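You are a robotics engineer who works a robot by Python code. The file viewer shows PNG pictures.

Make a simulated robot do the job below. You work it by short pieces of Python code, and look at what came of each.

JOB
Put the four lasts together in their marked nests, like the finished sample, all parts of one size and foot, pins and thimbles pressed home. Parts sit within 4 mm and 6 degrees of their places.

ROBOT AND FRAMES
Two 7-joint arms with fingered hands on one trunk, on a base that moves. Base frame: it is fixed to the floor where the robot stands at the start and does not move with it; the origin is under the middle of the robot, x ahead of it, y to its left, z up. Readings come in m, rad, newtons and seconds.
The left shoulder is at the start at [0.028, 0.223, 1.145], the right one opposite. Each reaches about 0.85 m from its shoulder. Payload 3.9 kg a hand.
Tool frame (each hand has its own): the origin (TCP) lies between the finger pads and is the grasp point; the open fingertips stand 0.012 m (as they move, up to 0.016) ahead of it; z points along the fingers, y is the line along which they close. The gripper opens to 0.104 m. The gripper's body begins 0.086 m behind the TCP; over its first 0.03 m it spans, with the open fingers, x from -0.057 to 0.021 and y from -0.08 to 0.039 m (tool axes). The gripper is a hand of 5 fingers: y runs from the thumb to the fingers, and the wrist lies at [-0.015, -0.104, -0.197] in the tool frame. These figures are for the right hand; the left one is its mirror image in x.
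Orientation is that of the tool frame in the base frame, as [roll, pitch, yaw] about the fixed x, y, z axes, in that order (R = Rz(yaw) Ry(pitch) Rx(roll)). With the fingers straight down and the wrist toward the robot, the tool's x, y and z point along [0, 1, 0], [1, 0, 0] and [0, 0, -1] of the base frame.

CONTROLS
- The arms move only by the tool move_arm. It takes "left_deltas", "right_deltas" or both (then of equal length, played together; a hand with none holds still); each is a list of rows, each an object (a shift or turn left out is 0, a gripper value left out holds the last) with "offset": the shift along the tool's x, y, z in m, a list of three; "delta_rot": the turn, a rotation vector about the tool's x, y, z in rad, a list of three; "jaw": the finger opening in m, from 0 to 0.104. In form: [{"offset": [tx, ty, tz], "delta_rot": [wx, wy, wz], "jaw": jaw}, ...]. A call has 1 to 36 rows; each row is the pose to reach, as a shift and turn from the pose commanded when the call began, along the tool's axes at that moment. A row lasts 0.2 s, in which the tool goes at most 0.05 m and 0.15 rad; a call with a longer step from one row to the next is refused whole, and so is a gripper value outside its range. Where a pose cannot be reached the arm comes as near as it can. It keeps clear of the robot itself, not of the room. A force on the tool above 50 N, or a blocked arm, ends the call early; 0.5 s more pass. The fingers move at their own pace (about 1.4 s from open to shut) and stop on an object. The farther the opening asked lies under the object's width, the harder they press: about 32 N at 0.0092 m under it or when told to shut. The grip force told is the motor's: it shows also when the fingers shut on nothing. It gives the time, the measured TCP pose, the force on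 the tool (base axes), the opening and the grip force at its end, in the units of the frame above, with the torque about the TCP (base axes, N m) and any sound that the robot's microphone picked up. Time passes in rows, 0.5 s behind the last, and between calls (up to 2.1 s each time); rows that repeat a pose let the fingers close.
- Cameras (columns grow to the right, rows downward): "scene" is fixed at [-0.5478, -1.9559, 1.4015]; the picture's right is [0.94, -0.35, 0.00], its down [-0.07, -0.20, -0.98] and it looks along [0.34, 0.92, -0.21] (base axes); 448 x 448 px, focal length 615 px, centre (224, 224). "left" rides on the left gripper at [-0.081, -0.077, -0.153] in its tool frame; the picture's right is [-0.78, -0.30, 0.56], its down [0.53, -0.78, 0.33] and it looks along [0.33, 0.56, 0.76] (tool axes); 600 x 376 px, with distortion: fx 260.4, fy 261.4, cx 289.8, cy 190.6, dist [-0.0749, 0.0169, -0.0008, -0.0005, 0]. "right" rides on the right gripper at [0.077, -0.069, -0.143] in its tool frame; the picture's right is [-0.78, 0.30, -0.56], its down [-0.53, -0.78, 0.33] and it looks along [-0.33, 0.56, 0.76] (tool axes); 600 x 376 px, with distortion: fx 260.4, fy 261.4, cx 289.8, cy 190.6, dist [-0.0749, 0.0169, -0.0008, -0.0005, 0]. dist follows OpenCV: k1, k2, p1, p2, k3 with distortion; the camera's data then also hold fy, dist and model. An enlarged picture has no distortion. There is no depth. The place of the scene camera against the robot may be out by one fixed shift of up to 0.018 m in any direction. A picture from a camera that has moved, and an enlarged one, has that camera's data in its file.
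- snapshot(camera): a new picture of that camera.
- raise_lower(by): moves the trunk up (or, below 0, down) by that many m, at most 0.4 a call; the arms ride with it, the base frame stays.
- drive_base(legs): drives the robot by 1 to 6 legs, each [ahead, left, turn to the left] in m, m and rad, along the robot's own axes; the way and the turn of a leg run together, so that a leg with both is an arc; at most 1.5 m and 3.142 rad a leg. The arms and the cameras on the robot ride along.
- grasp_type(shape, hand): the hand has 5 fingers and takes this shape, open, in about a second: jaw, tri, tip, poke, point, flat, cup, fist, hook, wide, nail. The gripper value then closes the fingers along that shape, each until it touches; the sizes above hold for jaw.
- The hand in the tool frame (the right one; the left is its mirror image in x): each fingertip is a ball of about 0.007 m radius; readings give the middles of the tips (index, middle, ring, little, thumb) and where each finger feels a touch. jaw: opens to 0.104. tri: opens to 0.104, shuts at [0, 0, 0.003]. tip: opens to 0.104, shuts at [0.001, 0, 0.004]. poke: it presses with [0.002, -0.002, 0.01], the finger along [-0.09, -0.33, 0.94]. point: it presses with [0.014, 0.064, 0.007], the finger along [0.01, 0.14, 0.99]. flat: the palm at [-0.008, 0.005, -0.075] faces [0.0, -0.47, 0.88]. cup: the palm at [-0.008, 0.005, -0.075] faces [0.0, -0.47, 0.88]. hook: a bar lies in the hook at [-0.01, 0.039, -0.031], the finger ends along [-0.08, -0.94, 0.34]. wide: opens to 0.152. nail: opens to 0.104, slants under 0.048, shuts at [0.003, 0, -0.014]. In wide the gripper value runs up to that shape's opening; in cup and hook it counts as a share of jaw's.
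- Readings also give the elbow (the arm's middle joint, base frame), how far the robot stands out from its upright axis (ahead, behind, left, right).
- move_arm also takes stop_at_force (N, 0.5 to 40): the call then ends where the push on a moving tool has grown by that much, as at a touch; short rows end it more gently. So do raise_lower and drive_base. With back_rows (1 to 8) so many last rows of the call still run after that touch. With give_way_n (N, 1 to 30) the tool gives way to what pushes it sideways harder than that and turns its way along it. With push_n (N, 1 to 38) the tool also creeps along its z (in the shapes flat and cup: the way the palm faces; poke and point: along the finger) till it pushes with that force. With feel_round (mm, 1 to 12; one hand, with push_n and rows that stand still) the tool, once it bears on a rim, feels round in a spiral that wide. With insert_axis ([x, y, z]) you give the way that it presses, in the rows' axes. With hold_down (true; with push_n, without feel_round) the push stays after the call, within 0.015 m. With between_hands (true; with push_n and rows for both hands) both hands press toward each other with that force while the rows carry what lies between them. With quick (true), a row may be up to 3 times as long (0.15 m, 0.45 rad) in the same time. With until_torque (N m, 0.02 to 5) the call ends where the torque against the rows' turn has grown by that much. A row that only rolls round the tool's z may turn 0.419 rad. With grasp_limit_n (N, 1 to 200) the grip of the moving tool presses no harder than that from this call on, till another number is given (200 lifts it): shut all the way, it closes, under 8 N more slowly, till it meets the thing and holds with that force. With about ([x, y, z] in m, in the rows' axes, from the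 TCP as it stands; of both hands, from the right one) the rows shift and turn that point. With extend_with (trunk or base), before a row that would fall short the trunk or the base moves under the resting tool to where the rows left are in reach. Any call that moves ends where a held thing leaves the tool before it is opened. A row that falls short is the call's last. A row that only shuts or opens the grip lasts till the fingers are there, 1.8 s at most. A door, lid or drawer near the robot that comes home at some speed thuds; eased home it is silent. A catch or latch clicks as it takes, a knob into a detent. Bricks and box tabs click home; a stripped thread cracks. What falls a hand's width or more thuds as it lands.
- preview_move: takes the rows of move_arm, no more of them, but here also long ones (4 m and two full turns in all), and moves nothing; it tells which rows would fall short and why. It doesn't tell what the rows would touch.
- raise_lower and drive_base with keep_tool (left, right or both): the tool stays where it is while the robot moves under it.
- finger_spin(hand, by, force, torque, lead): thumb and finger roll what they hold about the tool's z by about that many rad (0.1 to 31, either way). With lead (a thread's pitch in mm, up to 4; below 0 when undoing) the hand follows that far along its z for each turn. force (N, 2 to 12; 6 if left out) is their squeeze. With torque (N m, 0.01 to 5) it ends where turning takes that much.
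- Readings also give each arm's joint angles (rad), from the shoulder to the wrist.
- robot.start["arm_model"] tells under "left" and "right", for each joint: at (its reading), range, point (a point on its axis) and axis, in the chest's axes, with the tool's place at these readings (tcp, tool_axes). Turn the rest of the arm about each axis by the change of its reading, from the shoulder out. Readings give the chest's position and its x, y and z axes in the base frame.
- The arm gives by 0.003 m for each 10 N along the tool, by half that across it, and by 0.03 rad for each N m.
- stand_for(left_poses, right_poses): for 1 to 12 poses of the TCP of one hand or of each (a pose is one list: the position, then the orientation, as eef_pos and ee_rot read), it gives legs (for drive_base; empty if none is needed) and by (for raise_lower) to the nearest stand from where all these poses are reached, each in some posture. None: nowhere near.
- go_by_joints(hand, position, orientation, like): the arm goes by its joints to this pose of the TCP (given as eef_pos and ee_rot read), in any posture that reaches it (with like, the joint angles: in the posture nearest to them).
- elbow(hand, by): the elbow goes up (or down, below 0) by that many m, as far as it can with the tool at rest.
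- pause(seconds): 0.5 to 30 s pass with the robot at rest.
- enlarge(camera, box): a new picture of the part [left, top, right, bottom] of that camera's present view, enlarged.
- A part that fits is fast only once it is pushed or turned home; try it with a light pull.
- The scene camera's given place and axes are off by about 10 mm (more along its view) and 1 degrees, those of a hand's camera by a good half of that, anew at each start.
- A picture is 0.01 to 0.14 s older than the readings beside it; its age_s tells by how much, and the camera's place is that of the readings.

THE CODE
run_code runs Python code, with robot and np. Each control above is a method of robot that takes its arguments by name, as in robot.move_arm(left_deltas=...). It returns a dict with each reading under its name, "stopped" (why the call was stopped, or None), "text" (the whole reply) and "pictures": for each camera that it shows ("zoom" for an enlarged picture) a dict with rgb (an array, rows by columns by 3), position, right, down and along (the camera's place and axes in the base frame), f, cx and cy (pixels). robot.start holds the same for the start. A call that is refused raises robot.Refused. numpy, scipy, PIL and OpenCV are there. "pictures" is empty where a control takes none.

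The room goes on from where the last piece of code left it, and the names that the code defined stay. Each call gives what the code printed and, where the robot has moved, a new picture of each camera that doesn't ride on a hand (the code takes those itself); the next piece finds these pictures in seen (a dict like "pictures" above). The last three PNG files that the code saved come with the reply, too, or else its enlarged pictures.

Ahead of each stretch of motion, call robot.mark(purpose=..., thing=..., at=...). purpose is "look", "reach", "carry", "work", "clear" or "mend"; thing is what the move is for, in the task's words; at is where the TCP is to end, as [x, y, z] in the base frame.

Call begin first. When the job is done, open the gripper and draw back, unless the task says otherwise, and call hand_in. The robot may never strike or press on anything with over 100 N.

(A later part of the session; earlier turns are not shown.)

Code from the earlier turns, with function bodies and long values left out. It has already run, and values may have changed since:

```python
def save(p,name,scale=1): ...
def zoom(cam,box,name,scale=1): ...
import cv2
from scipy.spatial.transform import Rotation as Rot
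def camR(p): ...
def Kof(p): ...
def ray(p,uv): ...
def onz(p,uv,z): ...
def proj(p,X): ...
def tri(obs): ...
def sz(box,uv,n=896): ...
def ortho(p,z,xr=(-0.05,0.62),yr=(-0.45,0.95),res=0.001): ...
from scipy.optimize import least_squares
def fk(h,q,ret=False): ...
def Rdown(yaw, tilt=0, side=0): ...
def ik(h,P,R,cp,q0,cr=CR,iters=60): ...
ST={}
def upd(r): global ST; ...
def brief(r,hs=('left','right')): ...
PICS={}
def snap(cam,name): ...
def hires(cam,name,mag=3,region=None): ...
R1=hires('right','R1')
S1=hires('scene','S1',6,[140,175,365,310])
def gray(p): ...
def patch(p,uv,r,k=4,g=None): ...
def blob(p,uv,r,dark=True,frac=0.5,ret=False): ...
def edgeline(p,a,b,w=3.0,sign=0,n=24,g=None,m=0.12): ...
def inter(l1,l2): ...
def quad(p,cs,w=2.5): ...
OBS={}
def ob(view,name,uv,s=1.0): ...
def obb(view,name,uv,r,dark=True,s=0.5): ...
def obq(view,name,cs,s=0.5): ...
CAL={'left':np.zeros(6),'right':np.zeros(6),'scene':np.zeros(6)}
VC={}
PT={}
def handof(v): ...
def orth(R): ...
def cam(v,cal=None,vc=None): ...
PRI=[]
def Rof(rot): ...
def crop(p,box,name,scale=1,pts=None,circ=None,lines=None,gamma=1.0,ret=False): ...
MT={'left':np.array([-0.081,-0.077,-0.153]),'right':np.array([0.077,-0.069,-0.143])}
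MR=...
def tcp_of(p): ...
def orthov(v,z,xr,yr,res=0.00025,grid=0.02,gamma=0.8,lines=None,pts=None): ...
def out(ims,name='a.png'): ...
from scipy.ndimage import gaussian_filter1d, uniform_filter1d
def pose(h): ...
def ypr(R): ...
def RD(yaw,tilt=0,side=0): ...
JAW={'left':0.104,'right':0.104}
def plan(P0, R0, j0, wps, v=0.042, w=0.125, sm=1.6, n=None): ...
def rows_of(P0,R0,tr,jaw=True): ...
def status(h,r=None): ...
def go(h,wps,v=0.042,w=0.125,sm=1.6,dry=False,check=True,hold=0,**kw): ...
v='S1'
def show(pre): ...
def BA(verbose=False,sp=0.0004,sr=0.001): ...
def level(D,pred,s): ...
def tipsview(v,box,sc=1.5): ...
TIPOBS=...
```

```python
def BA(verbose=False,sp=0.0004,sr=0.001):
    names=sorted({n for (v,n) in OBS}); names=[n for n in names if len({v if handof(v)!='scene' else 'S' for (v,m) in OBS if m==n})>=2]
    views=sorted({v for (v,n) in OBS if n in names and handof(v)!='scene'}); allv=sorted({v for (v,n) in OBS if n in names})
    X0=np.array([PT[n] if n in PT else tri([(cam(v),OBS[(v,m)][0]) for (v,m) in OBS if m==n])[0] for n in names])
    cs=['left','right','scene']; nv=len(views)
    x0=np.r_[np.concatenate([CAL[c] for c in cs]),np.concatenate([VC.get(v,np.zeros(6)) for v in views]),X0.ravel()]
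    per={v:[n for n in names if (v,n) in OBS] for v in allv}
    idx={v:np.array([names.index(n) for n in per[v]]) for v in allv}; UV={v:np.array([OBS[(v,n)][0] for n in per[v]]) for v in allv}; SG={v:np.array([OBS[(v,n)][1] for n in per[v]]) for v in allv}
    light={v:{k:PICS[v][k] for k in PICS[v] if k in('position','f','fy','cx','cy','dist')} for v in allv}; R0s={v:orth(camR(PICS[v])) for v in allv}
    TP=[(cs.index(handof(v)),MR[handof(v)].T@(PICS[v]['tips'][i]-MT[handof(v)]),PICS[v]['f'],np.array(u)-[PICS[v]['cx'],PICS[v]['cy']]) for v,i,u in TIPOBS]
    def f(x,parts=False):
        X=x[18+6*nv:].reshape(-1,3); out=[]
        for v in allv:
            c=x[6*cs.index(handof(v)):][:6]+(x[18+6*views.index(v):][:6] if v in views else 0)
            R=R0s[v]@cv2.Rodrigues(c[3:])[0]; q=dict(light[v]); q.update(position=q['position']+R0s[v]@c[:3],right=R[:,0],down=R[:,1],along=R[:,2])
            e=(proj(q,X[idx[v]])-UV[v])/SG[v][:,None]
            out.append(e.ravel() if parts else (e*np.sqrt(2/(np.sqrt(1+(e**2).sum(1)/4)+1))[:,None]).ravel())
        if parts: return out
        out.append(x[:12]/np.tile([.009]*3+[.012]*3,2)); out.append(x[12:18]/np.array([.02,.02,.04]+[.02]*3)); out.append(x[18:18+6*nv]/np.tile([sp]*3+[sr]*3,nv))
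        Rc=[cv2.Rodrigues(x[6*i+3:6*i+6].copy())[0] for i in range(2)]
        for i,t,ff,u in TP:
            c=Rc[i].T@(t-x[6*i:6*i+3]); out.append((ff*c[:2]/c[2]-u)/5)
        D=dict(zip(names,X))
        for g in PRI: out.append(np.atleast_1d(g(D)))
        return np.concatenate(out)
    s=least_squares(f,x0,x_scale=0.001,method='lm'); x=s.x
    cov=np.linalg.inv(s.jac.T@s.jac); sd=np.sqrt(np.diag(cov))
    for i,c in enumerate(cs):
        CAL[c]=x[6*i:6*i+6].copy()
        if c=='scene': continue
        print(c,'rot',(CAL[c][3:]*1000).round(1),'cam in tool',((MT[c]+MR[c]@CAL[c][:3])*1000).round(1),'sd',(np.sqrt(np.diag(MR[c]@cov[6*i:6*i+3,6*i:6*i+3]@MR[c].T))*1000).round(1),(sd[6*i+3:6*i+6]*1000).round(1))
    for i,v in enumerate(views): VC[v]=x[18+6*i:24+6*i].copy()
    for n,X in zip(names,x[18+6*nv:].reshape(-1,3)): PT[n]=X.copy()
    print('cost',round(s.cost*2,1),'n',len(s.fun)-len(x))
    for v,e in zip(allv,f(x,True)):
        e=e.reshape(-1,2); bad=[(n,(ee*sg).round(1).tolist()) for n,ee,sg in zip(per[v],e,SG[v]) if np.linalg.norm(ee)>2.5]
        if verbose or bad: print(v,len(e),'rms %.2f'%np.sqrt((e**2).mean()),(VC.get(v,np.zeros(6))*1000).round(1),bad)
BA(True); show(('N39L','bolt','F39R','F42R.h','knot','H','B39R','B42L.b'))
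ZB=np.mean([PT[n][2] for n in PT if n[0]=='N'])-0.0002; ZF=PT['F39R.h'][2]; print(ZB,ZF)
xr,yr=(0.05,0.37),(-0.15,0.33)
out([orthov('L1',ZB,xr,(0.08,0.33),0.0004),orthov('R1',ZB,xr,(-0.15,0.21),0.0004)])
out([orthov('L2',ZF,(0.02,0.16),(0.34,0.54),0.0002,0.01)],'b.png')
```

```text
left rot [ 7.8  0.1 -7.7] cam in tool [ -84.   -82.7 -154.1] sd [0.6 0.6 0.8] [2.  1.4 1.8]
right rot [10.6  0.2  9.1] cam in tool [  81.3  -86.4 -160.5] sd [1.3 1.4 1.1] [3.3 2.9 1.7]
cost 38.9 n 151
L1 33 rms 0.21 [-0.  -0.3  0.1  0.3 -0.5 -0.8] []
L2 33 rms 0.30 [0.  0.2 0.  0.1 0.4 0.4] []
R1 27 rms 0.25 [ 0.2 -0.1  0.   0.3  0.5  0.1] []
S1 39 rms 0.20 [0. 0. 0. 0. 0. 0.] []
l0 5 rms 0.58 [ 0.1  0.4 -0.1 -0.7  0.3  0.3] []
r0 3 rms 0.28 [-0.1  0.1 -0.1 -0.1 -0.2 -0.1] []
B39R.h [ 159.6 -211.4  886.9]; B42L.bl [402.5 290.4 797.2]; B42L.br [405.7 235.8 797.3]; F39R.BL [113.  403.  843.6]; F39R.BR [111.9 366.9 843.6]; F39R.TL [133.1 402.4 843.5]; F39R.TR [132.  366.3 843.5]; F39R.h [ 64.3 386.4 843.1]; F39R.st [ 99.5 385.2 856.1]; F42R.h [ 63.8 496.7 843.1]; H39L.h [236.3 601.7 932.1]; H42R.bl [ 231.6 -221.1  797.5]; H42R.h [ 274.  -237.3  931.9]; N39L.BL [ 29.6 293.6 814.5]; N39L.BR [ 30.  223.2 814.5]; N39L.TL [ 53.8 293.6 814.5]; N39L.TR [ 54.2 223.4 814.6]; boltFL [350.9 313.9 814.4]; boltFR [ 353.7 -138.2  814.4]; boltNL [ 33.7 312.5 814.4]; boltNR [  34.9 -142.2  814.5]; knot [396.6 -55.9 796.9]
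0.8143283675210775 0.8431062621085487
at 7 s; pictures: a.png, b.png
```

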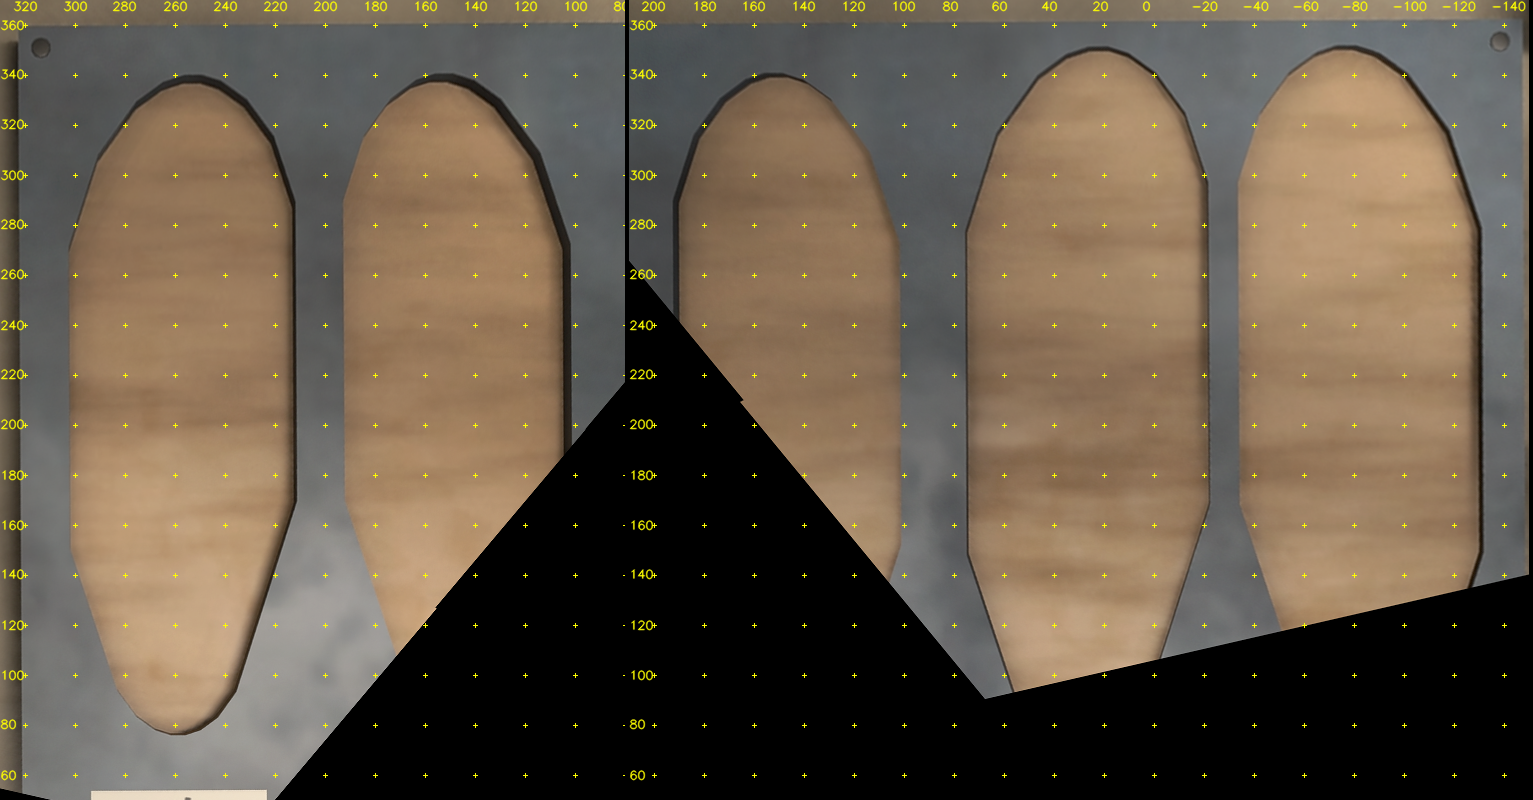

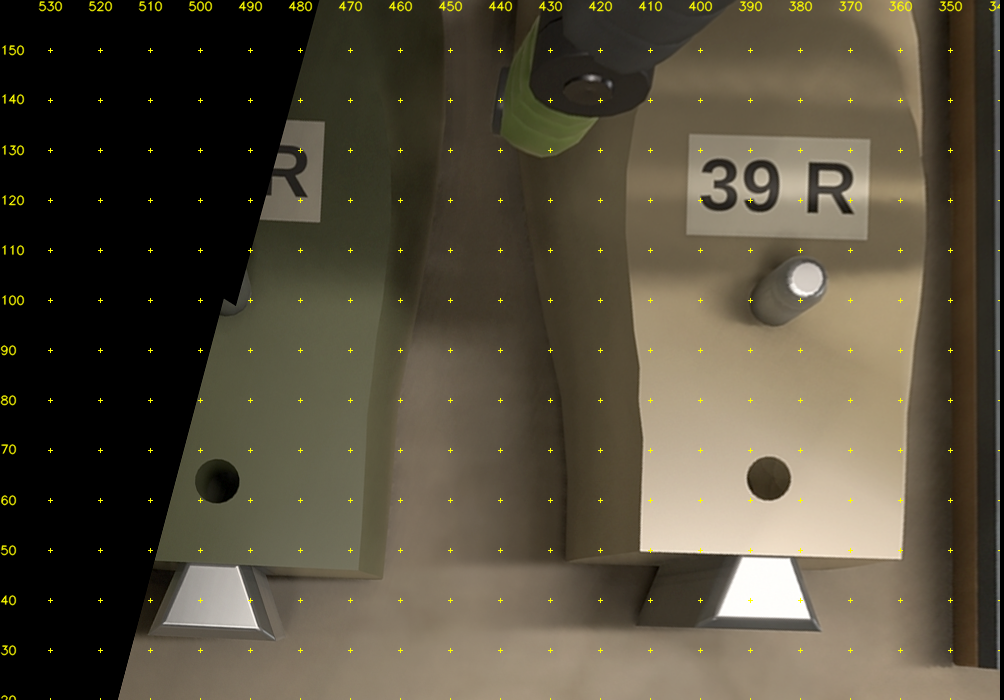

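```python
ZT=0.797
def rim(v,z,cen,xr,yr,res=0.0002):
    im=ortho(cam(v),z,xr,yr,res).astype(np.float32); im=cv2.GaussianBlur(im,(0,0),1.2); return im
# board frame from the bolts
bo=np.array([PT[k][:2] for k in ['boltNL','boltNR','boltFL','boltFR']]); BC=bo.mean(0)
u=(bo[2]+bo[3]-bo[0]-bo[1]); w_=(bo[0]+bo[2]-bo[1]-bo[3]); BH=(np.arctan2(u[1],u[0])+np.arctan2(-w_[0],w_[1]))/2; print('board',BC,np.degrees(BH),np.degrees([np.arctan2(u[1],u[0]),np.arctan2(-w_[0],w_[1])]),np.linalg.norm(u)/2,np.linalg.norm(w_)/2)
def R2(a): return np.array([[np.cos(a),-np.sin(a)],[np.sin(a),np.cos(a)]])
def toB(X): return R2(BH).T@(np.array(X)[:2]-BC)
def frB(b): return BC+R2(BH)@np.array(b)
def prof(v,z,a,b,n=None):
    a=np.array(a,float);b=np.array(b,float); n=n or int(np.linalg.norm(b-a)/0.0001); s=np.linspace(0,1,n); t=(b-a)/np.linalg.norm(b-a); nn=np.array([-t[1],t[0]]); acc=0
    c=cam(v)
    for o in np.linspace(-0.001,0.001,5):
        X=np.c_[a+s[:,None]*(b-a)+o*nn,np.full(n,z)]; uv=proj(c,X).astype(np.float32); acc=acc+cv2.remap(c['rgb'].astype(np.float32),uv[None,:,0],uv[None,:,1],cv2.INTER_CUBIC)[0]/5
    return a+s[:,None]*(b-a),acc
def firstedge(v,z,a,b,thr=0.35):
    X,c=prof(v,z,a,b); c=gaussian_filter1d(c,2.5,axis=0); d=np.linalg.norm(np.gradient(c,axis=0),axis=1); d[:5]=0
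    from scipy.signal import find_peaks
    pk=find_peaks(d,height=d.max()*thr)[0]; return X[pk[0]],X[pk[-1]]
for v,n,a,b in [('L1','39L toe',(.35,.252),(.33,.252)),('L1','39R toe',(.35,.152),(.33,.152)),('R1','39R toe',(.35,.152),(.33,.152)),('R1','42L toe',(.358,.022),(.34,.022)),('R1','42R toe',(.358,-.076),(.34,-.076)),('L2','39L heel',(.065,.259),(.085,.259)),('L1','39L heel',(.065,.259),(.085,.259)),('L2','39R heel',(.065,.1455),(.085,.1455)),('L2','42L heel',(.06,.029),(.08,.029)),('L2','42R heel',(.06,-.085),(.08,-.085)),
  ('L1','39L l',(.22,.31),(.22,.29)),('L1','39L r',(.22,.205),(.22,.225)),('L1','39R l',(.22,.2),(.22,.18)),('L1','39R r',(.22,.093),(.22,.115)),('R1','39R r',(.22,.093),(.22,.115)),('R1','42L l',(.22,.083),(.22,.063)),('R1','42L r',(.22,-.027),(.22,-.01)),('R1','42R l',(.22,-.028),(.22,-.045)),('R1','42R r',(.22,-.14),(.22,-.12)),('L2','42R r',(.22,-.14),(.22,-.105))]:
    e=firstedge(v,ZB,a,b,0.25); print(v,n,(toB(e[0])*1000).round(1),(toB(e[1])*1000).round(1))
th=np.radians(-1.8); O=PT['F39R.h'][:2]-R2(th)@[0.015,0]
loc=lambda X:(R2(th).T@(X[:2]-O)*1000).round(1)
for z in [ZT+0.006,ZT+0.012,ZT+0.018]:
    print(z,'toe',loc(firstedge('L1',z,(.25,.388),(.225,.388),0.6)[0]),'lat',loc(firstedge('L1',z,(.16,.33),(.16,.36),0.6)[0]),'med',loc(firstedge('L1',z,(.165,.438),(.165,.42),0.6)[0]))
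Sc=cam('S1'); o,d=ray(Sc,(424,348)); X=o+d*(0.378-o[1])/d[1]; print('scene toe',loc(X),X)
out([crop(S1,[30,80,500,400],None,3,gamma=0.7,ret=True)])
```

```text
board [0.1933 0.0865] 0.3728673741269422 [0.4926 0.2531] 0.3179726848952933 0.45337098422136635
L1 39L toe [148.1 164.5] [144.5 164.6]
L1 39R toe [147.9  64.5] [144.3  64.6]
R1 39R toe [148.2  64.5] [146.2  64.5]
R1 42L toe [157.9 -65.5] [156.  -65.5]
R1 42R toe [ 157.7 -163.5] [ 155.8 -163.5]
L2 39L heel [-116.3  173.3] [-114.7  173.2]
L1 39L heel [-116.1  173.3] [-115.2  173.2]
L2 39R heel [-116.4   59.8] [-113.6   59.7]
L2 42L heel [-126.5  -56.7] [-121.   -56.7]
L2 42R heel [-126.7 -170.7] [-122.  -170.7]
L1 39L l [ 28.1 215.6] [ 28.1 213.3]
L1 39L r [ 27.5 125. ] [ 27.5 126.3]
L1 39R l [ 27.4 105.9] [ 27.4 105.9]
L1 39R r [26.8 14.9] [26.8 18.3]
R1 39R r [26.8 14.9] [26.8 14.9]
R1 42L l [ 26.6 -11.2] [ 26.6 -12.1]
R1 42L r [  26.  -108.7] [  26.  -107.8]
R1 42R l [  25.9 -120.4] [  25.9 -120.4]
R1 42R r [  25.3 -217.9] [  25.3 -213.3]
L2 42R r [  25.3 -218.4] [  25.4 -201.1]
0.803 toe [192.3   7.2] lat [112.  -40.7] med [114.1  50.5]
0.809 toe [191.    7.1] lat [112.  -41.4] med [114.2  48.4]
0.8150000000000001 toe [189.3   7.1] lat [112.  -42.1] med [114.2  46.3]
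scene toe [187.8  -3. ] [0.2369 0.378  0.8091]
at 7 s; pictures: a.png
```

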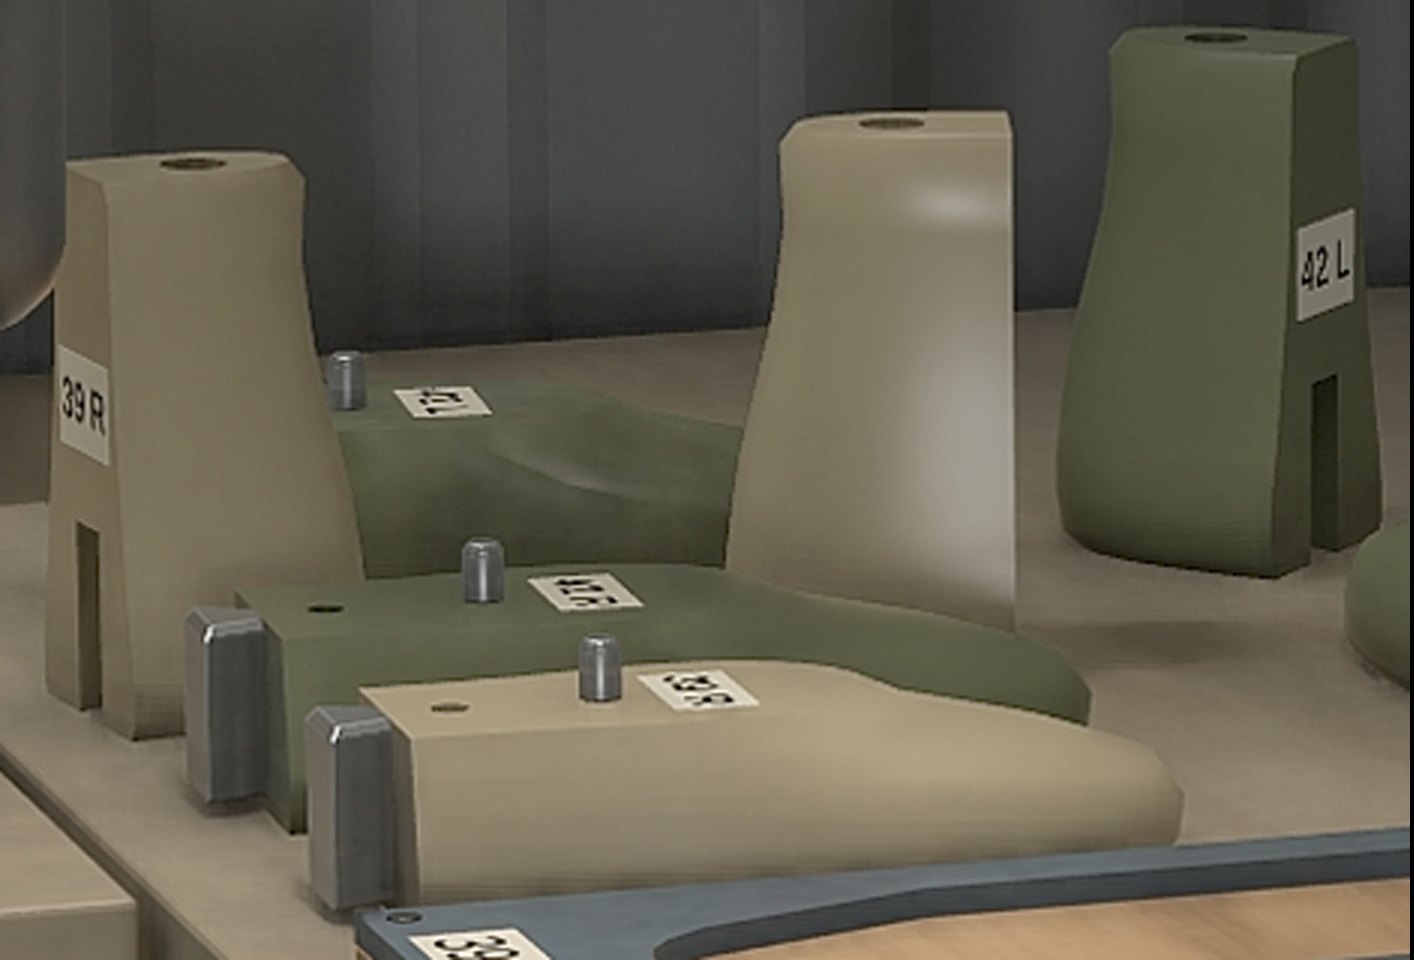

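```python
ZN=ZB-0.006
NEST={'39L':(-0.0443,0.1728),'39R':(-0.0443,0.0579),'42L':(-0.0489,-0.0571),'42R':(-0.0489,-0.1721)}
def Rz(a): return Rot.from_euler('z',a).as_matrix()
def nest(k): return np.r_[frB(NEST[k]),ZN],Rz(BH)
def grip(h,j=0.0,lim=25,n=1,**kw):
    r=upd(robot.move_arm(**{h+'_deltas':[{'jaw':j}]*n},grasp_limit_n=lim,**kw)); JAW[h]=j; status(h,r); print('   tips',(np.array(r[h+'_fingertips'])*1000).round(1).tolist()); return r
Of=np.r_[O,ZT]; G=Of+Rz(th)@[0.060,0.002,0.023]; print(G)
r=go('left',[(G+[0,0,0.04],RD(-91.8),None,0.025),(G,None,None,0.02)])
if r['stopped'] is None and np.linalg.norm(r['left_wrist_force'])<3: r=grip('left')
L3=hires('left','L3',3,[200,100,520,376]); save(L3,'a.png')
```

```text
[0.1094 0.387  0.82  ]
left t=8.7 stop=None P=[0.1099 0.3843 0.8207] ypr=[-92.     0.11   0.24] F=[-0.2, 0.6, 0.2] T=[-0.02, 0.0, -0.04] w=0.0910 gf=0.0 q=[0.01, 1.06, -0.16, 1.84, 1.66, -1.39, -1.35]
   left joints allow a turn about the tool's z of: [2.443, -3.316]
   err mm [ 0.5 -2.7  0.7] deg [ 0.1  -0.25 -0.2 ]
left t=10.0 stop=None P=[0.1087 0.3854 0.8202] ypr=[-92.05   0.12   0.26] F=[0.1, -0.9, 1.1] T=[0.0, 0.01, 0.0] w=0.0778 gf=8.5 q=[0.01, 1.06, -0.16, 1.85, 1.66, -1.39, -1.35]
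   left_mean force: [-0.07, -0.67, 0.2] | left_touch: [[-0.0047, 0.0352, 0.0055], -, -, -, -] | right_mean force: [-0.19, -0.08, 0.08] | left joints allow a turn about the tool's z of: [2.443, -3.316]
   tips [[-5.5, 40.8, 4.7], [11.5, 44.5, 4.1], [26.9, 45.2, 0.1], [42.9, 41.8, -12.6], [-1.5, -49.1, 2.8]]
at 10 s; pictures: scene, a.png
```

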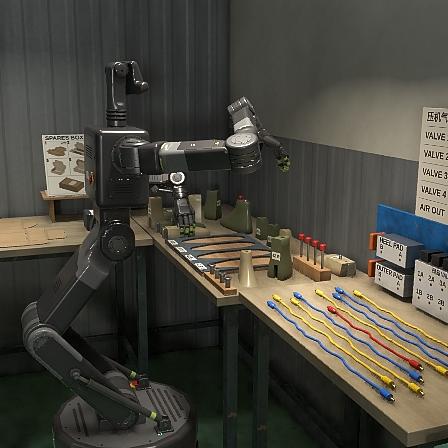

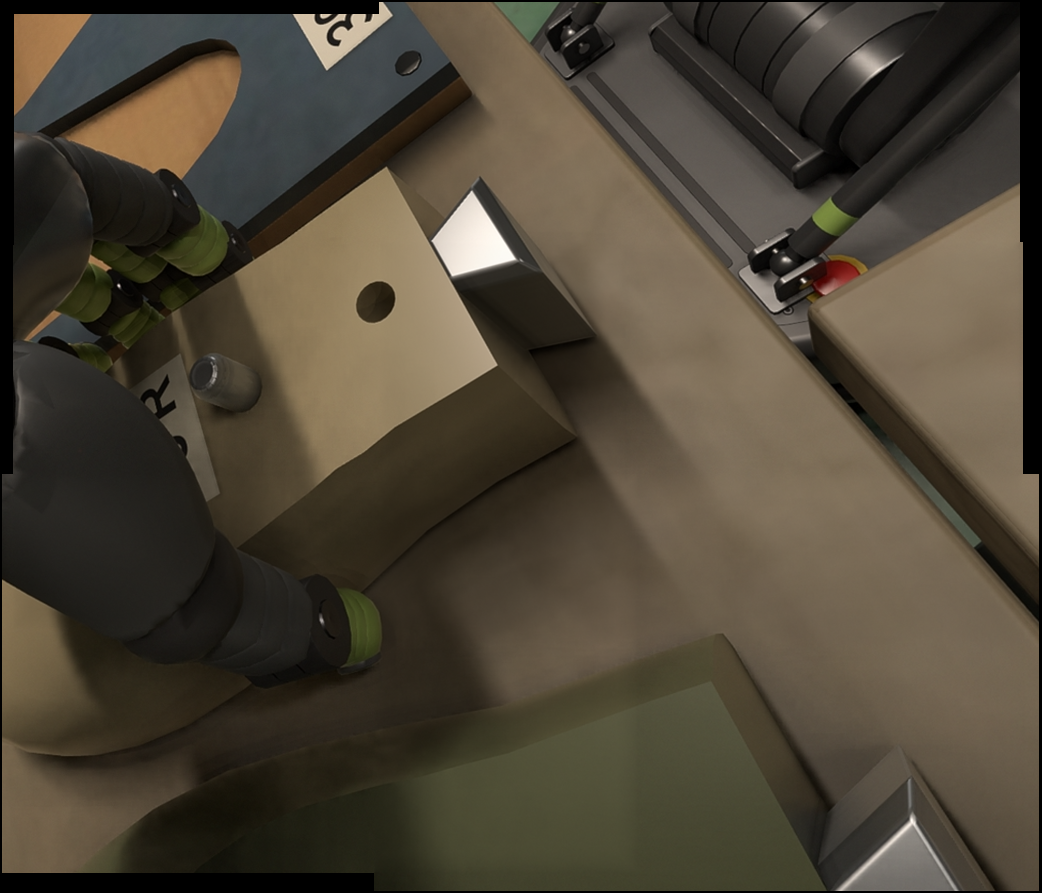

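```python
print(ST['left_eef_pos'],ST['left_ee_rot'])
def fkpose(h,r=None):
    r=ST if r is None else r; P,R=fk(h,r[h+'_joint angles']); cr=orth(np.array(r['chest axes']).T); return np.array(r['chest position'])+cr@P,cr@R
print('fk',fkpose('left')[0],ypr(fkpose('left')[1]),'right',pose('right')[0],ST['right_eef_pos'],fkpose('right')[0],ST['robot x, y, heading'])
r=upd(robot.pause(seconds=0.5)); status('left'); print((np.array(r['left_fingertips'])*1000).round(1).tolist())
print(ST['left_eef_pos'],ST['left_ee_rot']); print('fk',fkpose('left')[0],ypr(fkpose('left')[1]),'right',pose('right')[0],ST['right_eef_pos'],fkpose('right')[0],ST['robot x, y, heading'])
print(tcp_of(R1)[0])
```

```text
[0.11, 0.3864, 0.8207] [-3.141, -0.002, -0.035]
fk [0.1097 0.3855 0.8234] [-92.0854   0.1923   0.2355] right [ 0.2868 -0.0714  1.1344] [0.2867, -0.0732, 1.1345] [ 0.2849 -0.0733  1.1363] [-0.1973, 0.0566, 0.001]
left t=10.5 stop=None P=[0.1088 0.387  0.8204] ypr=[-91.86   0.37   0.19] F=[0.0, 0.9, 0.4] T=[0.08, -0.01, -0.05] w=0.0761 gf=25.1 q=[0.01, 1.06, -0.16, 1.85, 1.66, -1.39, -1.35]
   left_mean force: [-0.12, 0.39, 1.15] | left_touch: [[-0.007, 0.0371, 0.005], [0.0108, 0.0382, 0.0054], [0.028, 0.0378, 0.0014], -, [0.0001, -0.0409, 0.0045]] | right_mean force: [0.08, 0.1, 0.23]
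[[-5.5, 40.8, 4.7], [11.3, 43.1, 4.1], [26.7, 43.2, 0.0], [42.9, 41.8, -12.6], [-0.6, -45.8, 4.4]]
[0.1111, 0.3865, 0.8207] [-3.136, -0.001, -0.034]
fk [0.1096 0.387  0.8233] [-91.985    0.3996   0.2013] right [ 0.2867 -0.0699  1.1336] [0.2866, -0.0727, 1.1346] [ 0.2849 -0.0727  1.1364] [-0.1973, 0.0566, 0.001]
[ 0.2855 -0.0706  1.1339]
at 11 s; pictures: scene
```

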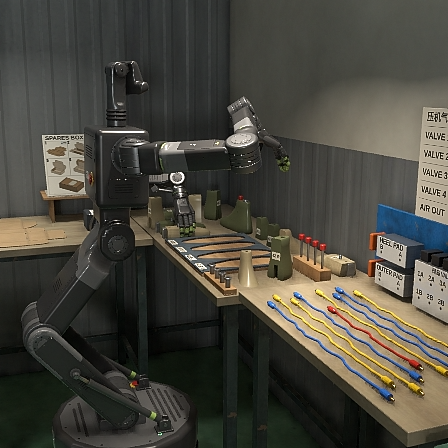

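```python
LOG=[]
def pose(h):
    p=dict(robot.snapshot(camera=h)['pictures'][h]); p['hand']=h; P,R=tcp_of(p)
    P2=np.array(ST[h+'_eef_pos']); R2_=Rof(ST[h+'_ee_rot']); LOG.append((h,ST['clock'],R.T@(P-P2)))
    return (P+P2)/2,orth(R+R2_)
def circle(c,r,n=28,ax='z'):
    a=np.linspace(0,2*np.pi,n+1); return np.c_[c[0]+r*np.cos(a),c[1]+r*np.sin(a),np.full(n+1,c[2])]
def samp(curves,ds=0.0015,m=0.0008):
    # curves: list of polylines in mm or (polyline,weight)
    X=[];T=[];W=[];ID=[]
    for k,c in enumerate(curves):
        w=1.
        if isinstance(c,tuple): c,w=c
        c=np.array(c,float)/1000
        for a,b in zip(c[:-1],c[1:]):
            L=np.linalg.norm(b-a); n=max(1,int(L/ds)); mm=min(m/L,0.5) if len(c)<8 else 0.5/n
            for s in (np.linspace(mm,1-mm,n) if n>1 else [0.5]): X.append(a+s*(b-a));T.append((b-a)/L);W.append(w);ID.append(k)
    return np.array(X),np.array(T),np.array(W),np.array(ID)
def fimg(p):
    if 'fl' not in p: p['fl']=cv2.GaussianBlur((255*(p['rgb']/255.)**0.7).astype(np.float32),(0,0),0.7)
    return p['fl']
def search(v,c,Xw,Tw,rng,thr=2.0):
    uv=proj(c,Xw); t=proj(c,Xw+Tw*1e-4)-uv; t/=np.linalg.norm(t,axis=1,keepdims=True)+1e-12; n=np.c_[-t[:,1],t[:,0]]
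    o=np.arange(-rng-1,rng+1.01,0.5); im=fimg(PICS[v]); val=0
    for k in(-1,0,1):
        P=uv[:,None]+o[None,:,None]*n[:,None]+k*t[:,None]; val=val+cv2.remap(im,P[...,0].astype(np.float32),P[...,1].astype(np.float32),cv2.INTER_LINEAR)/3
    g=np.linalg.norm(np.gradient(val,axis=1),axis=2)*2/1.73
    pk=(g>=np.roll(g,1,1))&(g>=np.roll(g,-1,1)); pk[:,:2]=False; pk[:,-2:]=False
    sc=np.where(pk,np.sqrt(g)*np.exp(-0.5*(o/(rng*0.8))**2),0); i=np.clip(sc.argmax(1),1,len(o)-2); k=np.arange(len(uv))
    den=g[k,i-1]-2*g[k,i]+g[k,i+1]; off=o[i]+0.25*(g[k,i-1]-g[k,i+1])/np.where(np.abs(den)<1e-6,-1,den)
    H,W=im.shape[:2]; ok=(sc.max(1)>0)&(g[k,i]>thr)&(uv[:,0]>rng+6)&(uv[:,0]<W-rng-6)&(uv[:,1]>rng+6)&(uv[:,1]<H-rng-6)&((Xw-c['position'])@c['along']>0.02)&(val.min((1,2))>0.5)
    return uv+off[:,None]*n,n,ok
def fitpose(P,R,models,pts=(),dof='6',sig=(0.004,0.03),rngs=(10,6,3,2),verbose=True,piv=None):
    # models: {view: curves}; pts: (view, local point mm, uv, sigma px); dof '6' or 'xyt'
    P0,R0=np.array(P,float),R.copy(); SM={v:samp(m) for v,m in models.items()}; cs={v:cam(v) for v in set(models)|{p[0] for p in pts}}
    sg=np.array([sig[0]]*3+[sig[1]]*3) if np.size(sig)==2 else np.array(sig,float)
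    if dof=='xyt': sg=sg.copy(); sg[[2,3,4]]=1e-6
    piv=np.zeros(3) if piv is None else np.array(piv)/1000
    def PR(x):
        Rn=cv2.Rodrigues(x[3:]*sg[3:])[0]@R0; return P0+R0@piv+x[:3]*sg[:3]-Rn@piv,Rn
    x=np.zeros(6); M={}
    def f(x,fs=1.):
        P,R=PR(x); o=[x]
        for v,(q,n,ok) in M.items():
            X,T,W,ID=SM[v]; e=((proj(cs[v],P+X[ok]@R.T)-q[ok])*n[ok]).sum(1); o.append(np.sign(e)*fs*np.sqrt(np.log1p((e/fs)**2))*W[ok]/1.5)
        for v,L,uv,s in pts: o.append((proj(cs[v],P+R@np.array(L)/1000)[0]-uv)/s)
        return np.concatenate(o)
    if len(pts): s=least_squares(f,x); x=s.x
    for rg in (rngs if models else []):
        P,R=PR(x); M={v:search(v,cs[v],P+SM[v][0]@R.T,SM[v][1]@R.T,rg) for v in SM}
        s=least_squares(f,x,args=(max(0.6,rg/4),)); x=s.x
    P,R=PR(x); sd=np.sqrt(np.diag(np.linalg.inv(s.jac.T@s.jac)))*sg
    if verbose:
        print(' pose',(P*1000).round(1),'rpy',Rot.from_matrix(R).as_euler('xyz',degrees=True).round(2),'sd',(sd[:3]*1000).round(2),np.degrees(sd[3:]).round(2))
        for v,(q,n,ok) in M.items():
            X,T,W,ID=SM[v]; e=((proj(cs[v],P+X@R.T)-q)*n).sum(1)
            print('  ',v,' '.join('%d:%d/%d(%.1f)'%(k,(ok&(ID==k)&(np.abs(e)<1.2)).sum(),(ID==k).sum(),np.median(e[ok&(ID==k)]) if (ok&(ID==k)).any() else 0) for k in sorted(set(ID))))
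        if len(pts): print('   pts',[(proj(cs[v],P+R@np.array(L)/1000)[0]-uv).round(1).tolist() for v,L,uv,s in pts])
    return P,R
def overlay(v,items,sc=1.5,pad=40,gamma=0.7,box=None):
    c=cam(v); ls=[proj(c,P+(np.array(cv[0] if isinstance(cv,tuple) else cv,float)/1000)@R.T) for P,R,m in items for cv in m]
    if box is None:
        A=np.concatenate(ls); box=[int(A[:,0].min()-pad),int(A[:,1].min()-pad),int(A[:,0].max()+pad),int(A[:,1].max()+pad)]
    return crop(c,box,None,sc,lines=ls,gamma=gamma,ret=True)
def autoboard(v,names=('N39L.','N39R.','N42L.','N42R.'),solve=True):
    p=PICS[v]; H,W=p['rgb'].shape[:2]; got=[]
    for nm in names:
        c=cam(v); X=np.array([PT[nm+k] for k in ['TL','TR','BR','BL']]); uv=proj(c,X)
        if ((X-c['position'])@c['along']).min()<0.03 or uv.min()<12 or (uv[:,0]>W-12).any() or (uv[:,1]>H-12).any(): continue
        mid=uv.mean(0); ins=np.array([uv[i]*(1-s)+uv[(i+1)%4]*s for i in range(4) for s in np.linspace(0,1,8)])
        try: q=quad(p,quad(p,uv,w=7),w=2)
        except Exception: continue
        ins=np.array([q[i]*(1-s)+q[(i+1)%4]*s for i in range(4) for s in np.linspace(0.1,0.9,8)]); mid=q.mean(0)
        S_=lambda U:cv2.remap(gray(p),U[None,:,0].astype(np.float32),U[None,:,1].astype(np.float32),cv2.INTER_LINEAR)[0]
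        good=(S_(mid+(ins-mid)*0.93)>1.2*S_(mid+(ins-mid)*1.08)+4).mean(); d=q-uv
        if good>0.9 and np.abs(d-d.mean(0)).max()<3.5:
            for k,u in zip(['TL','TR','BR','BL'],q): ob(v,nm+k,u,0.5)
            got.append((nm,d.mean(0).round(1).tolist()))
    if solve: solvevc(v)
    print(' board',got)
def solvevc(v):
    ns=[n for (w,n) in OBS if w==v and n in PT]
    if not ns: print(' no landmarks'); return
    sg=np.array([0.0008]*3+[0.0015]*3); X=np.array([PT[n] for n in ns]); U=np.array([OBS[(v,n)][0] for n in ns]); s_=np.array([OBS[(v,n)][1] for n in ns])[:,None]
    s=least_squares(lambda x:np.r_[x,((proj(cam(v,vc=x*sg),X)-U)/s_).ravel()],np.zeros(6)); VC[v]=s.x*sg
    print(' vc',v,(VC[v]*1000).round(1),'rms',np.sqrt((s.fun[6:]**2).mean()).round(2))
def vtcp(v):
    # tool pose of a view, with that view's correction
    return tcp_of(dict(cam(v,cal=np.zeros(6)),hand=handof(v)))
# forepart model (mm), right foot; mirror y for the left foot
HF=(ZF-ZT)*1000
c2=cam('L2'); locF=lambda X:np.r_[R2(th).T@(X[:2]-O),X[2]-ZT]*1000
print([ (n,locF(onz(c2,u,z)).round(1).tolist()) for n,u,z in [('rr',(1180,585),ZF),('rl',(1280,748),ZF),('bl',(1324,797),ZT),('tg1',(1254,607),ZF-.001),('tg2',(1292,668),ZF-.001),('tg3',(1245,676),ZF-.001),('tg4',(1222,643),ZF-.001),('tgb',(1339,716),ZT+.002)]],[locF(PT['F39R.'+k]).round(1).tolist() for k in ['TL','TR','BR','BL','h','st']])
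L3=hires('left','L3',3,[200,20,520,376])
out([crop(L3,[150,330,700,760],None,2,gamma=0.7,ret=True)])
```

```text
[('rr', [-0.2, -26.6, 46.1]), ('rl', [-0.1, 25.8, 46.1]), ('bl', [0.3, 29.5, 0.0]), ('tg1', [-13.1, -9.9, 45.1]), ('tg2', [-12.5, 9.5, 45.1]), ('tg3', [-2.0, 5.3, 45.1]), ('tg4', [-1.5, -5.7, 45.1]), ('tgb', [-15.2, 12.1, 2.0])] [[83.2, 18.2, 46.5], [83.3, -18.0, 46.5], [63.2, -18.0, 46.6], [63.1, 18.1, 46.6], [15.0, -0.0, 46.1], [50.2, -0.1, 59.1]]
at 11 s; pictures: a.png
```

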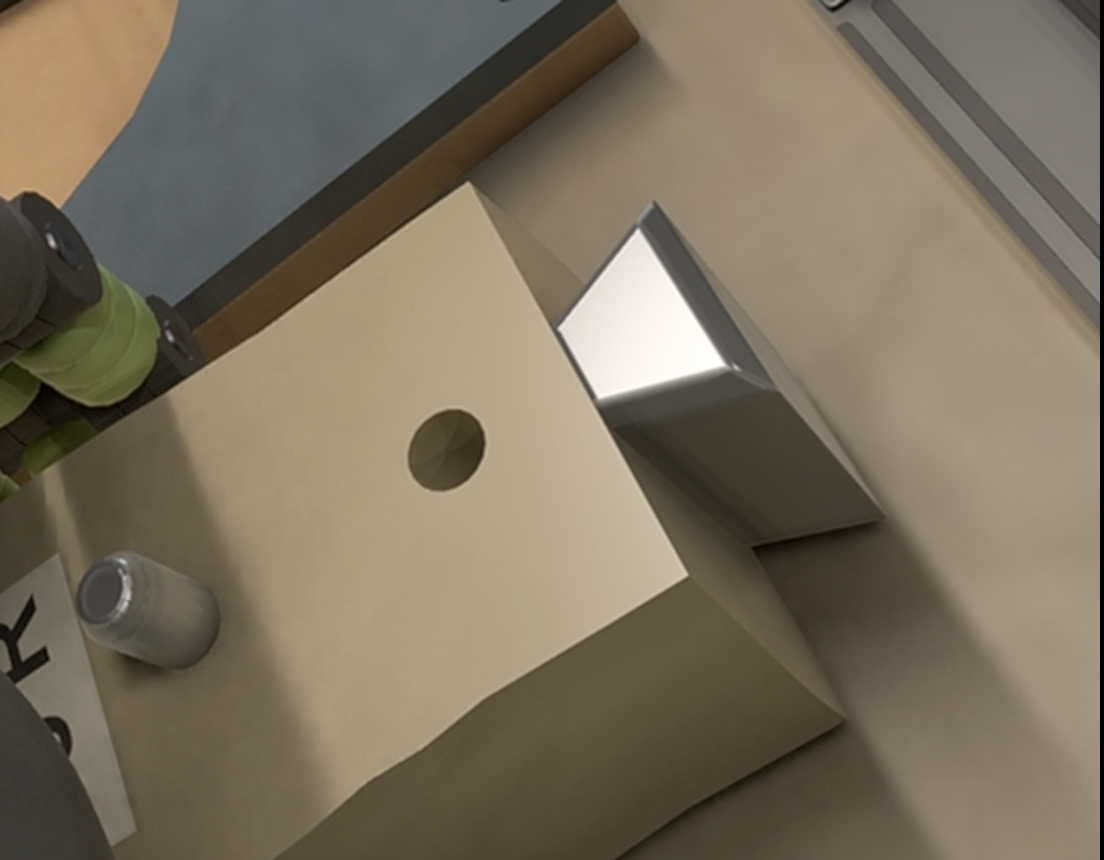

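```python
def mirror(m): return [((np.array(c[0],float)*[1,-1,1],c[1]) if isinstance(c,tuple) else np.array(c,float)*[1,-1,1]) for c in m]
h_=46.1
mF39=[circle((15,0,h_),4.45),[(0,-26.5,h_),(0,25.8,h_)],[(63.2,-18,46.5),(63.2,18,46.5)],[(63.2,-18,46.5),(70,-18,46.5)],[(63.2,18,46.5),(68,18,46.5)],[(0,25.8,h_),(0,29.5,0)],[(0,25.8,h_),(20,25.2,h_)],[(0,-26.6,h_),(20,-26.8,h_)],[(0,29.5,0),(0,12,0)]]
P2f,R2f=fitpose(Of,Rz(th),{'L2':mF39},dof='xyt')
autoboard('L3')
cc=lambda u,x0,y0,s:(x0+(u[0]+.5)/s-.5,y0+(u[1]+.5)/s-.5)
pts=[('L3',(50.2,0,59.1),cc((102,592),150,330,2),1),('L3',(15,0,h_),cc((446,450),150,330,2),1),('L3',(0,25.8,h_),cc((688,575),150,330,2),1),('L3',(0,-26.6,h_),cc((470,181),150,330,2),1),('L3',(0,29.5,0),cc((848,719),150,330,2),1)]
Pf,Rf=fitpose(Of,Rz(th),{'L3':mF39},pts,rngs=(4,2))
Pt,Rt=vtcp('L3'); HOLD={'left':(Rt.T@(Pf-Pt),Rt.T@Rf)}; print(HOLD['left'][0])
out([overlay('L3',[(Pf,Rf,mF39)],2)])
```

```text
pose [ 49.2 386.7 797. ] rpy [-0.   -0.   -1.75] sd [0.06 0.1  0.  ] [0.   0.   0.15]
   L2 0:28/28(0.2) 1:34/34(0.7) 2:23/23(-0.2) 3:4/4(0.1) 4:3/3(0.7) 5:30/30(-0.6) 6:11/13(-0.3) 7:0/13(-1.6) 8:10/11(-0.0)
 vc L3 [-0.2  0.3 -0.2  1.1 -0.4  0.6] rms 0.22
 board [('N39L.', [0.7, 0.3]), ('N39R.', [0.6, 0.9])]
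 pose [ 49.1 388.4 798.1] rpy [ 0.02 -0.46 -0.95] sd [0.16 0.27 0.29] [0.24 0.18 0.14]
   L3 0:17/28(0.2) 1:34/34(0.3) 2:0/23(1.6) 3:0/4(2.4) 4:0/3(2.2) 5:16/30(-1.1) 6:9/13(0.0) 7:13/13(-0.5) 8:5/11(-0.2)
   pts [[2.3, -1.1], [-0.0, -1.8], [1.0, 1.9], [-1.0, 0.1], [0.5, 0.5]]
[-0.06    0.0008  0.0224]
at 11 s; pictures: a.png
```

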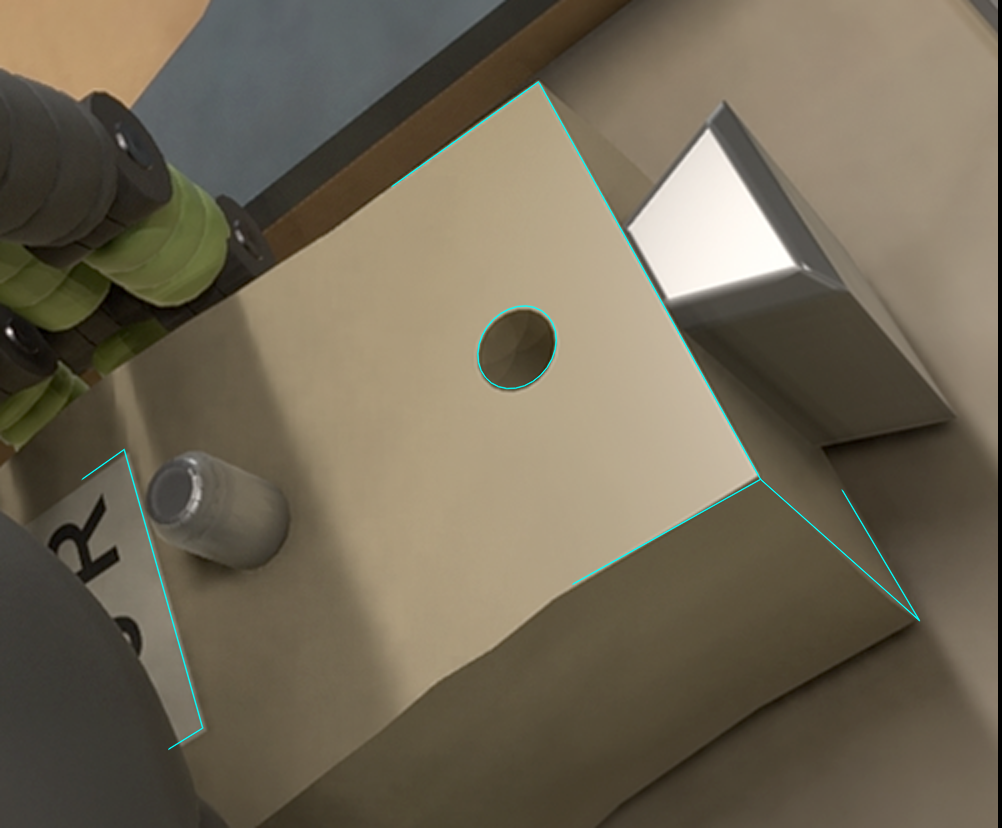

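```python
mF39=[circle((15,0,h_),4.45),[(0,-26.3,h_),(0,25.8,h_)],[(63.2,-18,46.5),(63.2,18,46.5)],[(63.2,-18,46.5),(70,-18,46.5)],[(63.2,18,46.5),(68,18,46.5)],[(0,25.8,h_),(0,29.4,0)],[(0,25.8,h_),(20,25.3,h_)],[(0,-26.3,h_),(20,-26.4,h_)],[(0,29.5,0),(0,12,0)]]
pts[3]=('L3',(0,-26.3,h_),pts[3][2],1)
Pf,Rf=fitpose(Of,Rz(th),{'L3':mF39},pts,rngs=(4,2),sig=(0.004,0.004,0.0005,0.005,0.005,0.03))
def sethold(h,v,P,R):
    Pt,Rt=vtcp(v); HOLD[h]=(Rt.T@(P-Pt),Rt.T@R); print(' hold',(HOLD[h][0]*1000).round(1))
sethold('left','L3',Pf,Rf)
def tool_for(h,P,R):
    p,r=HOLD[h]; Rt=R@r.T; return P-Rt@p,Rt
def held(h,v):
    Pt,Rt=vtcp(v); p,r=HOLD[h]; return Pt+Rt@p,Rt@r
Pn,Rn=nest('39R'); Tp,Tr=tool_for('left',Pn,Rn); print(Tp,ypr(Tr))
robot.mark(purpose='carry',thing='forepart 39 R to its nest',at=Tp.tolist())
P,R=pose('left')
r=go('left',[(P+[0,0,0.055],None,None,0.02),(np.r_[Tp[:2],P[2]+0.06],Tr,None),(Tp+[0,0,0.016],None,None,0.02)])
L4=hires('left','L4',3,[200,20,520,376]); autoboard('L4')
Pf,Rf=fitpose(*held('left','L4'),{'L4':mF39},rngs=(8,4,2)); print('held pred',held('left','L4')[0],'nest',Pn,np.degrees(BH))
R2v=hires('right','R2',4,[0,130,200,376])
out([overlay('L4',[(Pf,Rf,mF39)],1,box=[0,0,1000,1100]),crop(R2v,[0,0,900,1100],None,0.8,ret=True)])
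```

```text
pose [ 48.9 388.2 797.7] rpy [ 0.03 -0.16 -1.  ] sd [0.14 0.2  0.22] [0.19 0.14 0.14]
   L3 0:16/28(0.1) 1:34/34(0.4) 2:23/23(0.2) 3:0/4(1.5) 4:1/3(1.9) 5:12/30(-1.1) 6:11/13(0.0) 7:0/13(-2.0) 8:7/11(0.1)
   pts [[3.3, -1.0], [0.2, -1.8], [0.6, 1.7], [-0.3, 1.3], [1.0, -0.3]]
 hold [-60.2   1.   22.7]
[0.2088 0.1444 0.8311] [-90.5449   0.2815   0.0488]
left t=13.6 stop=None P=[0.21   0.1447 0.8479] ypr=[-90.46   0.15   0.06] F=[-0.8, 0.1, -2.3] T=[0.02, -0.1, 0.04] w=0.0750 gf=25.5 q=[0.62, 0.5, -0.68, 1.74, 1.25, -1.45, -0.82]
   left_touch: [[-0.0044, 0.037, 0.0045], [0.011, 0.0374, 0.0043], [0.0282, 0.0362, 0.001], -, [-0.0001, -0.0409, 0.0044]] | left joints allow a turn about the tool's z of: [2.618, -2.443]
   err mm [1.2 0.3 0.8] deg [-0.13 -0.01  0.08]
 no landmarks
 board []
 pose [147.7 149.1 827.6] rpy [2.13 0.34 0.03] sd [0.23 0.75 0.45] [0.87 0.29 0.34]
   L4 0:3/28(-0.0) 1:6/34(0.4) 2:6/23(-0.3) 3:0/4(2.2) 4:2/3(-0.2) 5:3/30(-0.3) 6:1/13(-0.3) 7:0/13(2.4) 8:6/11(-0.2)
held pred [0.1489 0.1439 0.8243] nest [0.1486 0.1441 0.8083] 0.3728673741269422
at 14 s; pictures: scene, a.png
```

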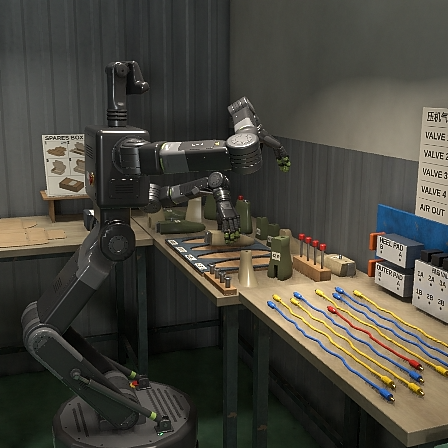

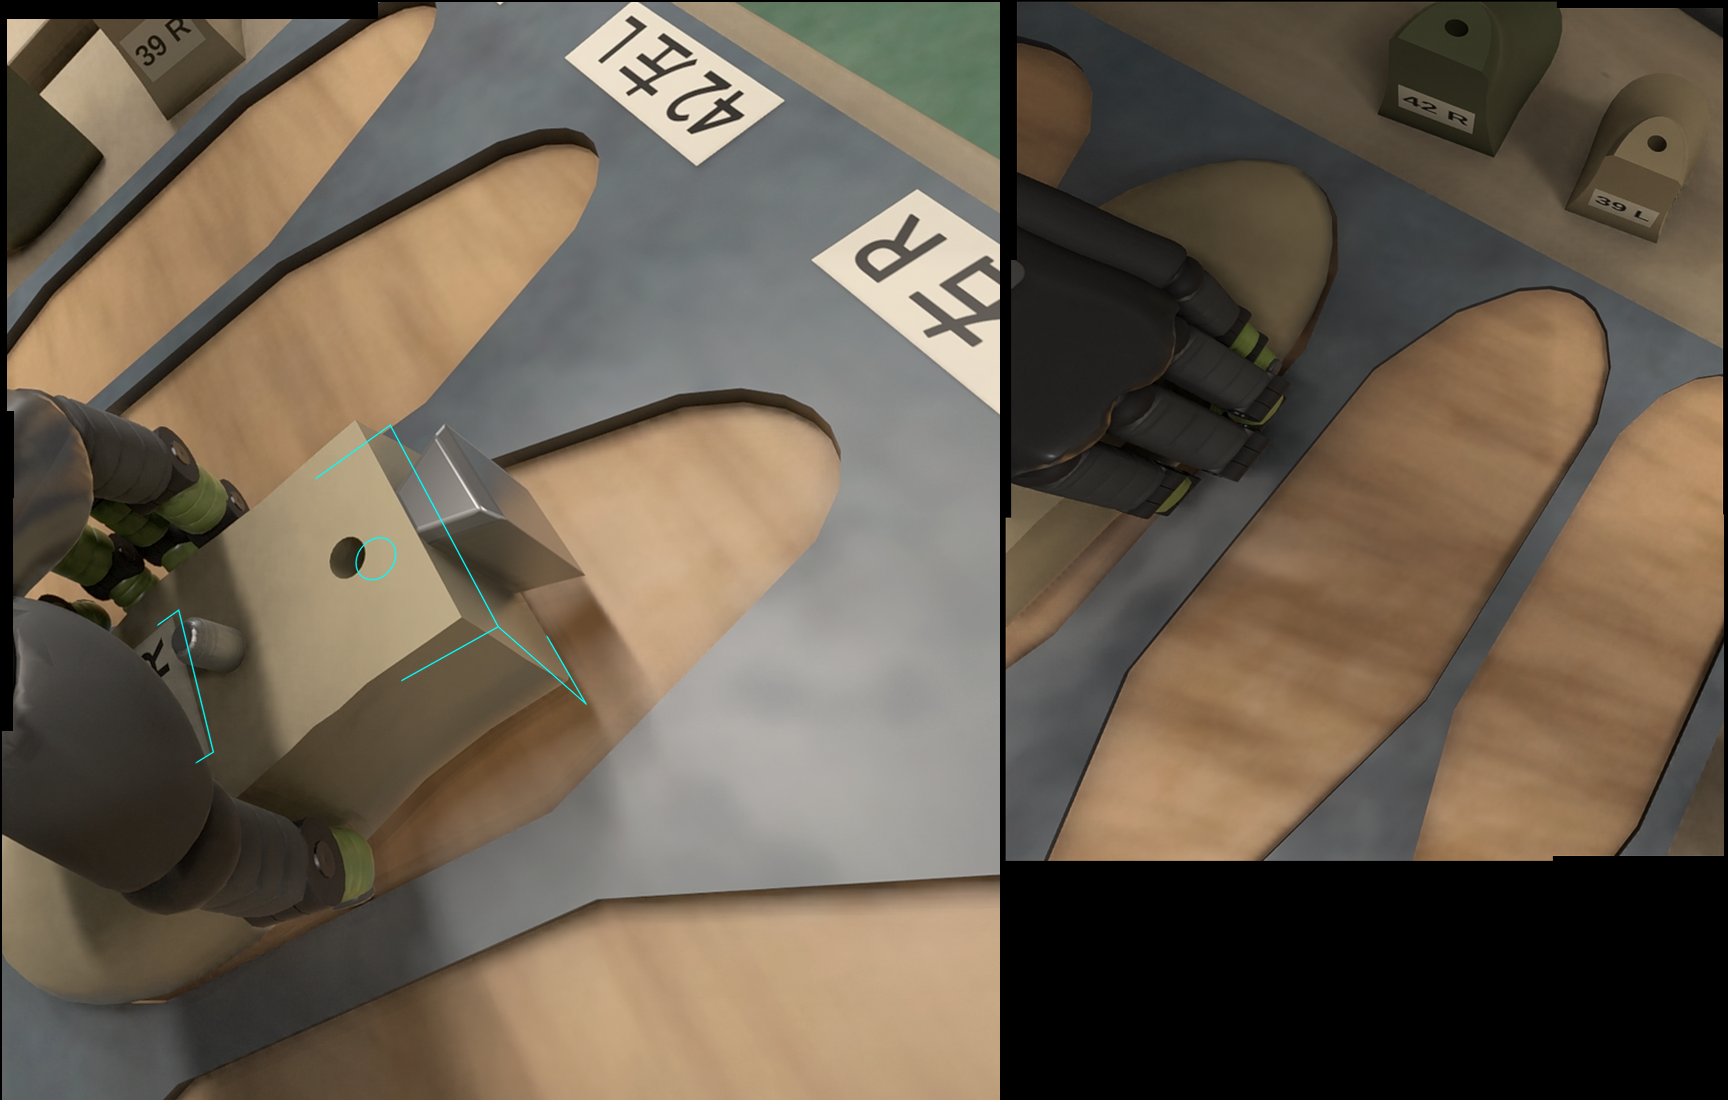

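```python
pts=[('L4',(50.2,0,59.1),(186,636),2),('L4',(15,0,h_),(347,557),1),('L4',(0,25.8,h_),(461,617),1),('L4',(0,-26.3,h_),(355,421),1),('L4',(0,29.4,0),(570,680),2)]
L4b=hires('left','L4b',3,[330,0,600,250]); autoboard('L4b'); VC['L4']=VC['L4b']
Pf,Rf=fitpose(*held('left','L4'),{'L4':mF39},pts,rngs=(4,2),sig=(0.01,0.2))
S2=hires('scene','S2',6,[185,205,270,270])
out([overlay('L4',[(Pf,Rf,mF39)],1.3),overlay('S2',[(Pf,Rf,mF39+[[(0,0,0),(190,0,0),(190,0,15)]])],2.5,pad=60)])
```

```text
no landmarks
 board []
Traceback (most recent call last):
  File "code28", line 3, in <module>
    L4b=hires('left','L4b',3,[330,0,600,250]); autoboard('L4b'); VC['L4']=VC['L4b']
                                                                          ~~^^^^^^^
KeyError: 'L4b'
at 14 s; pictures: 149_zoom.png, 150_zoom.png, 151_zoom.png
```

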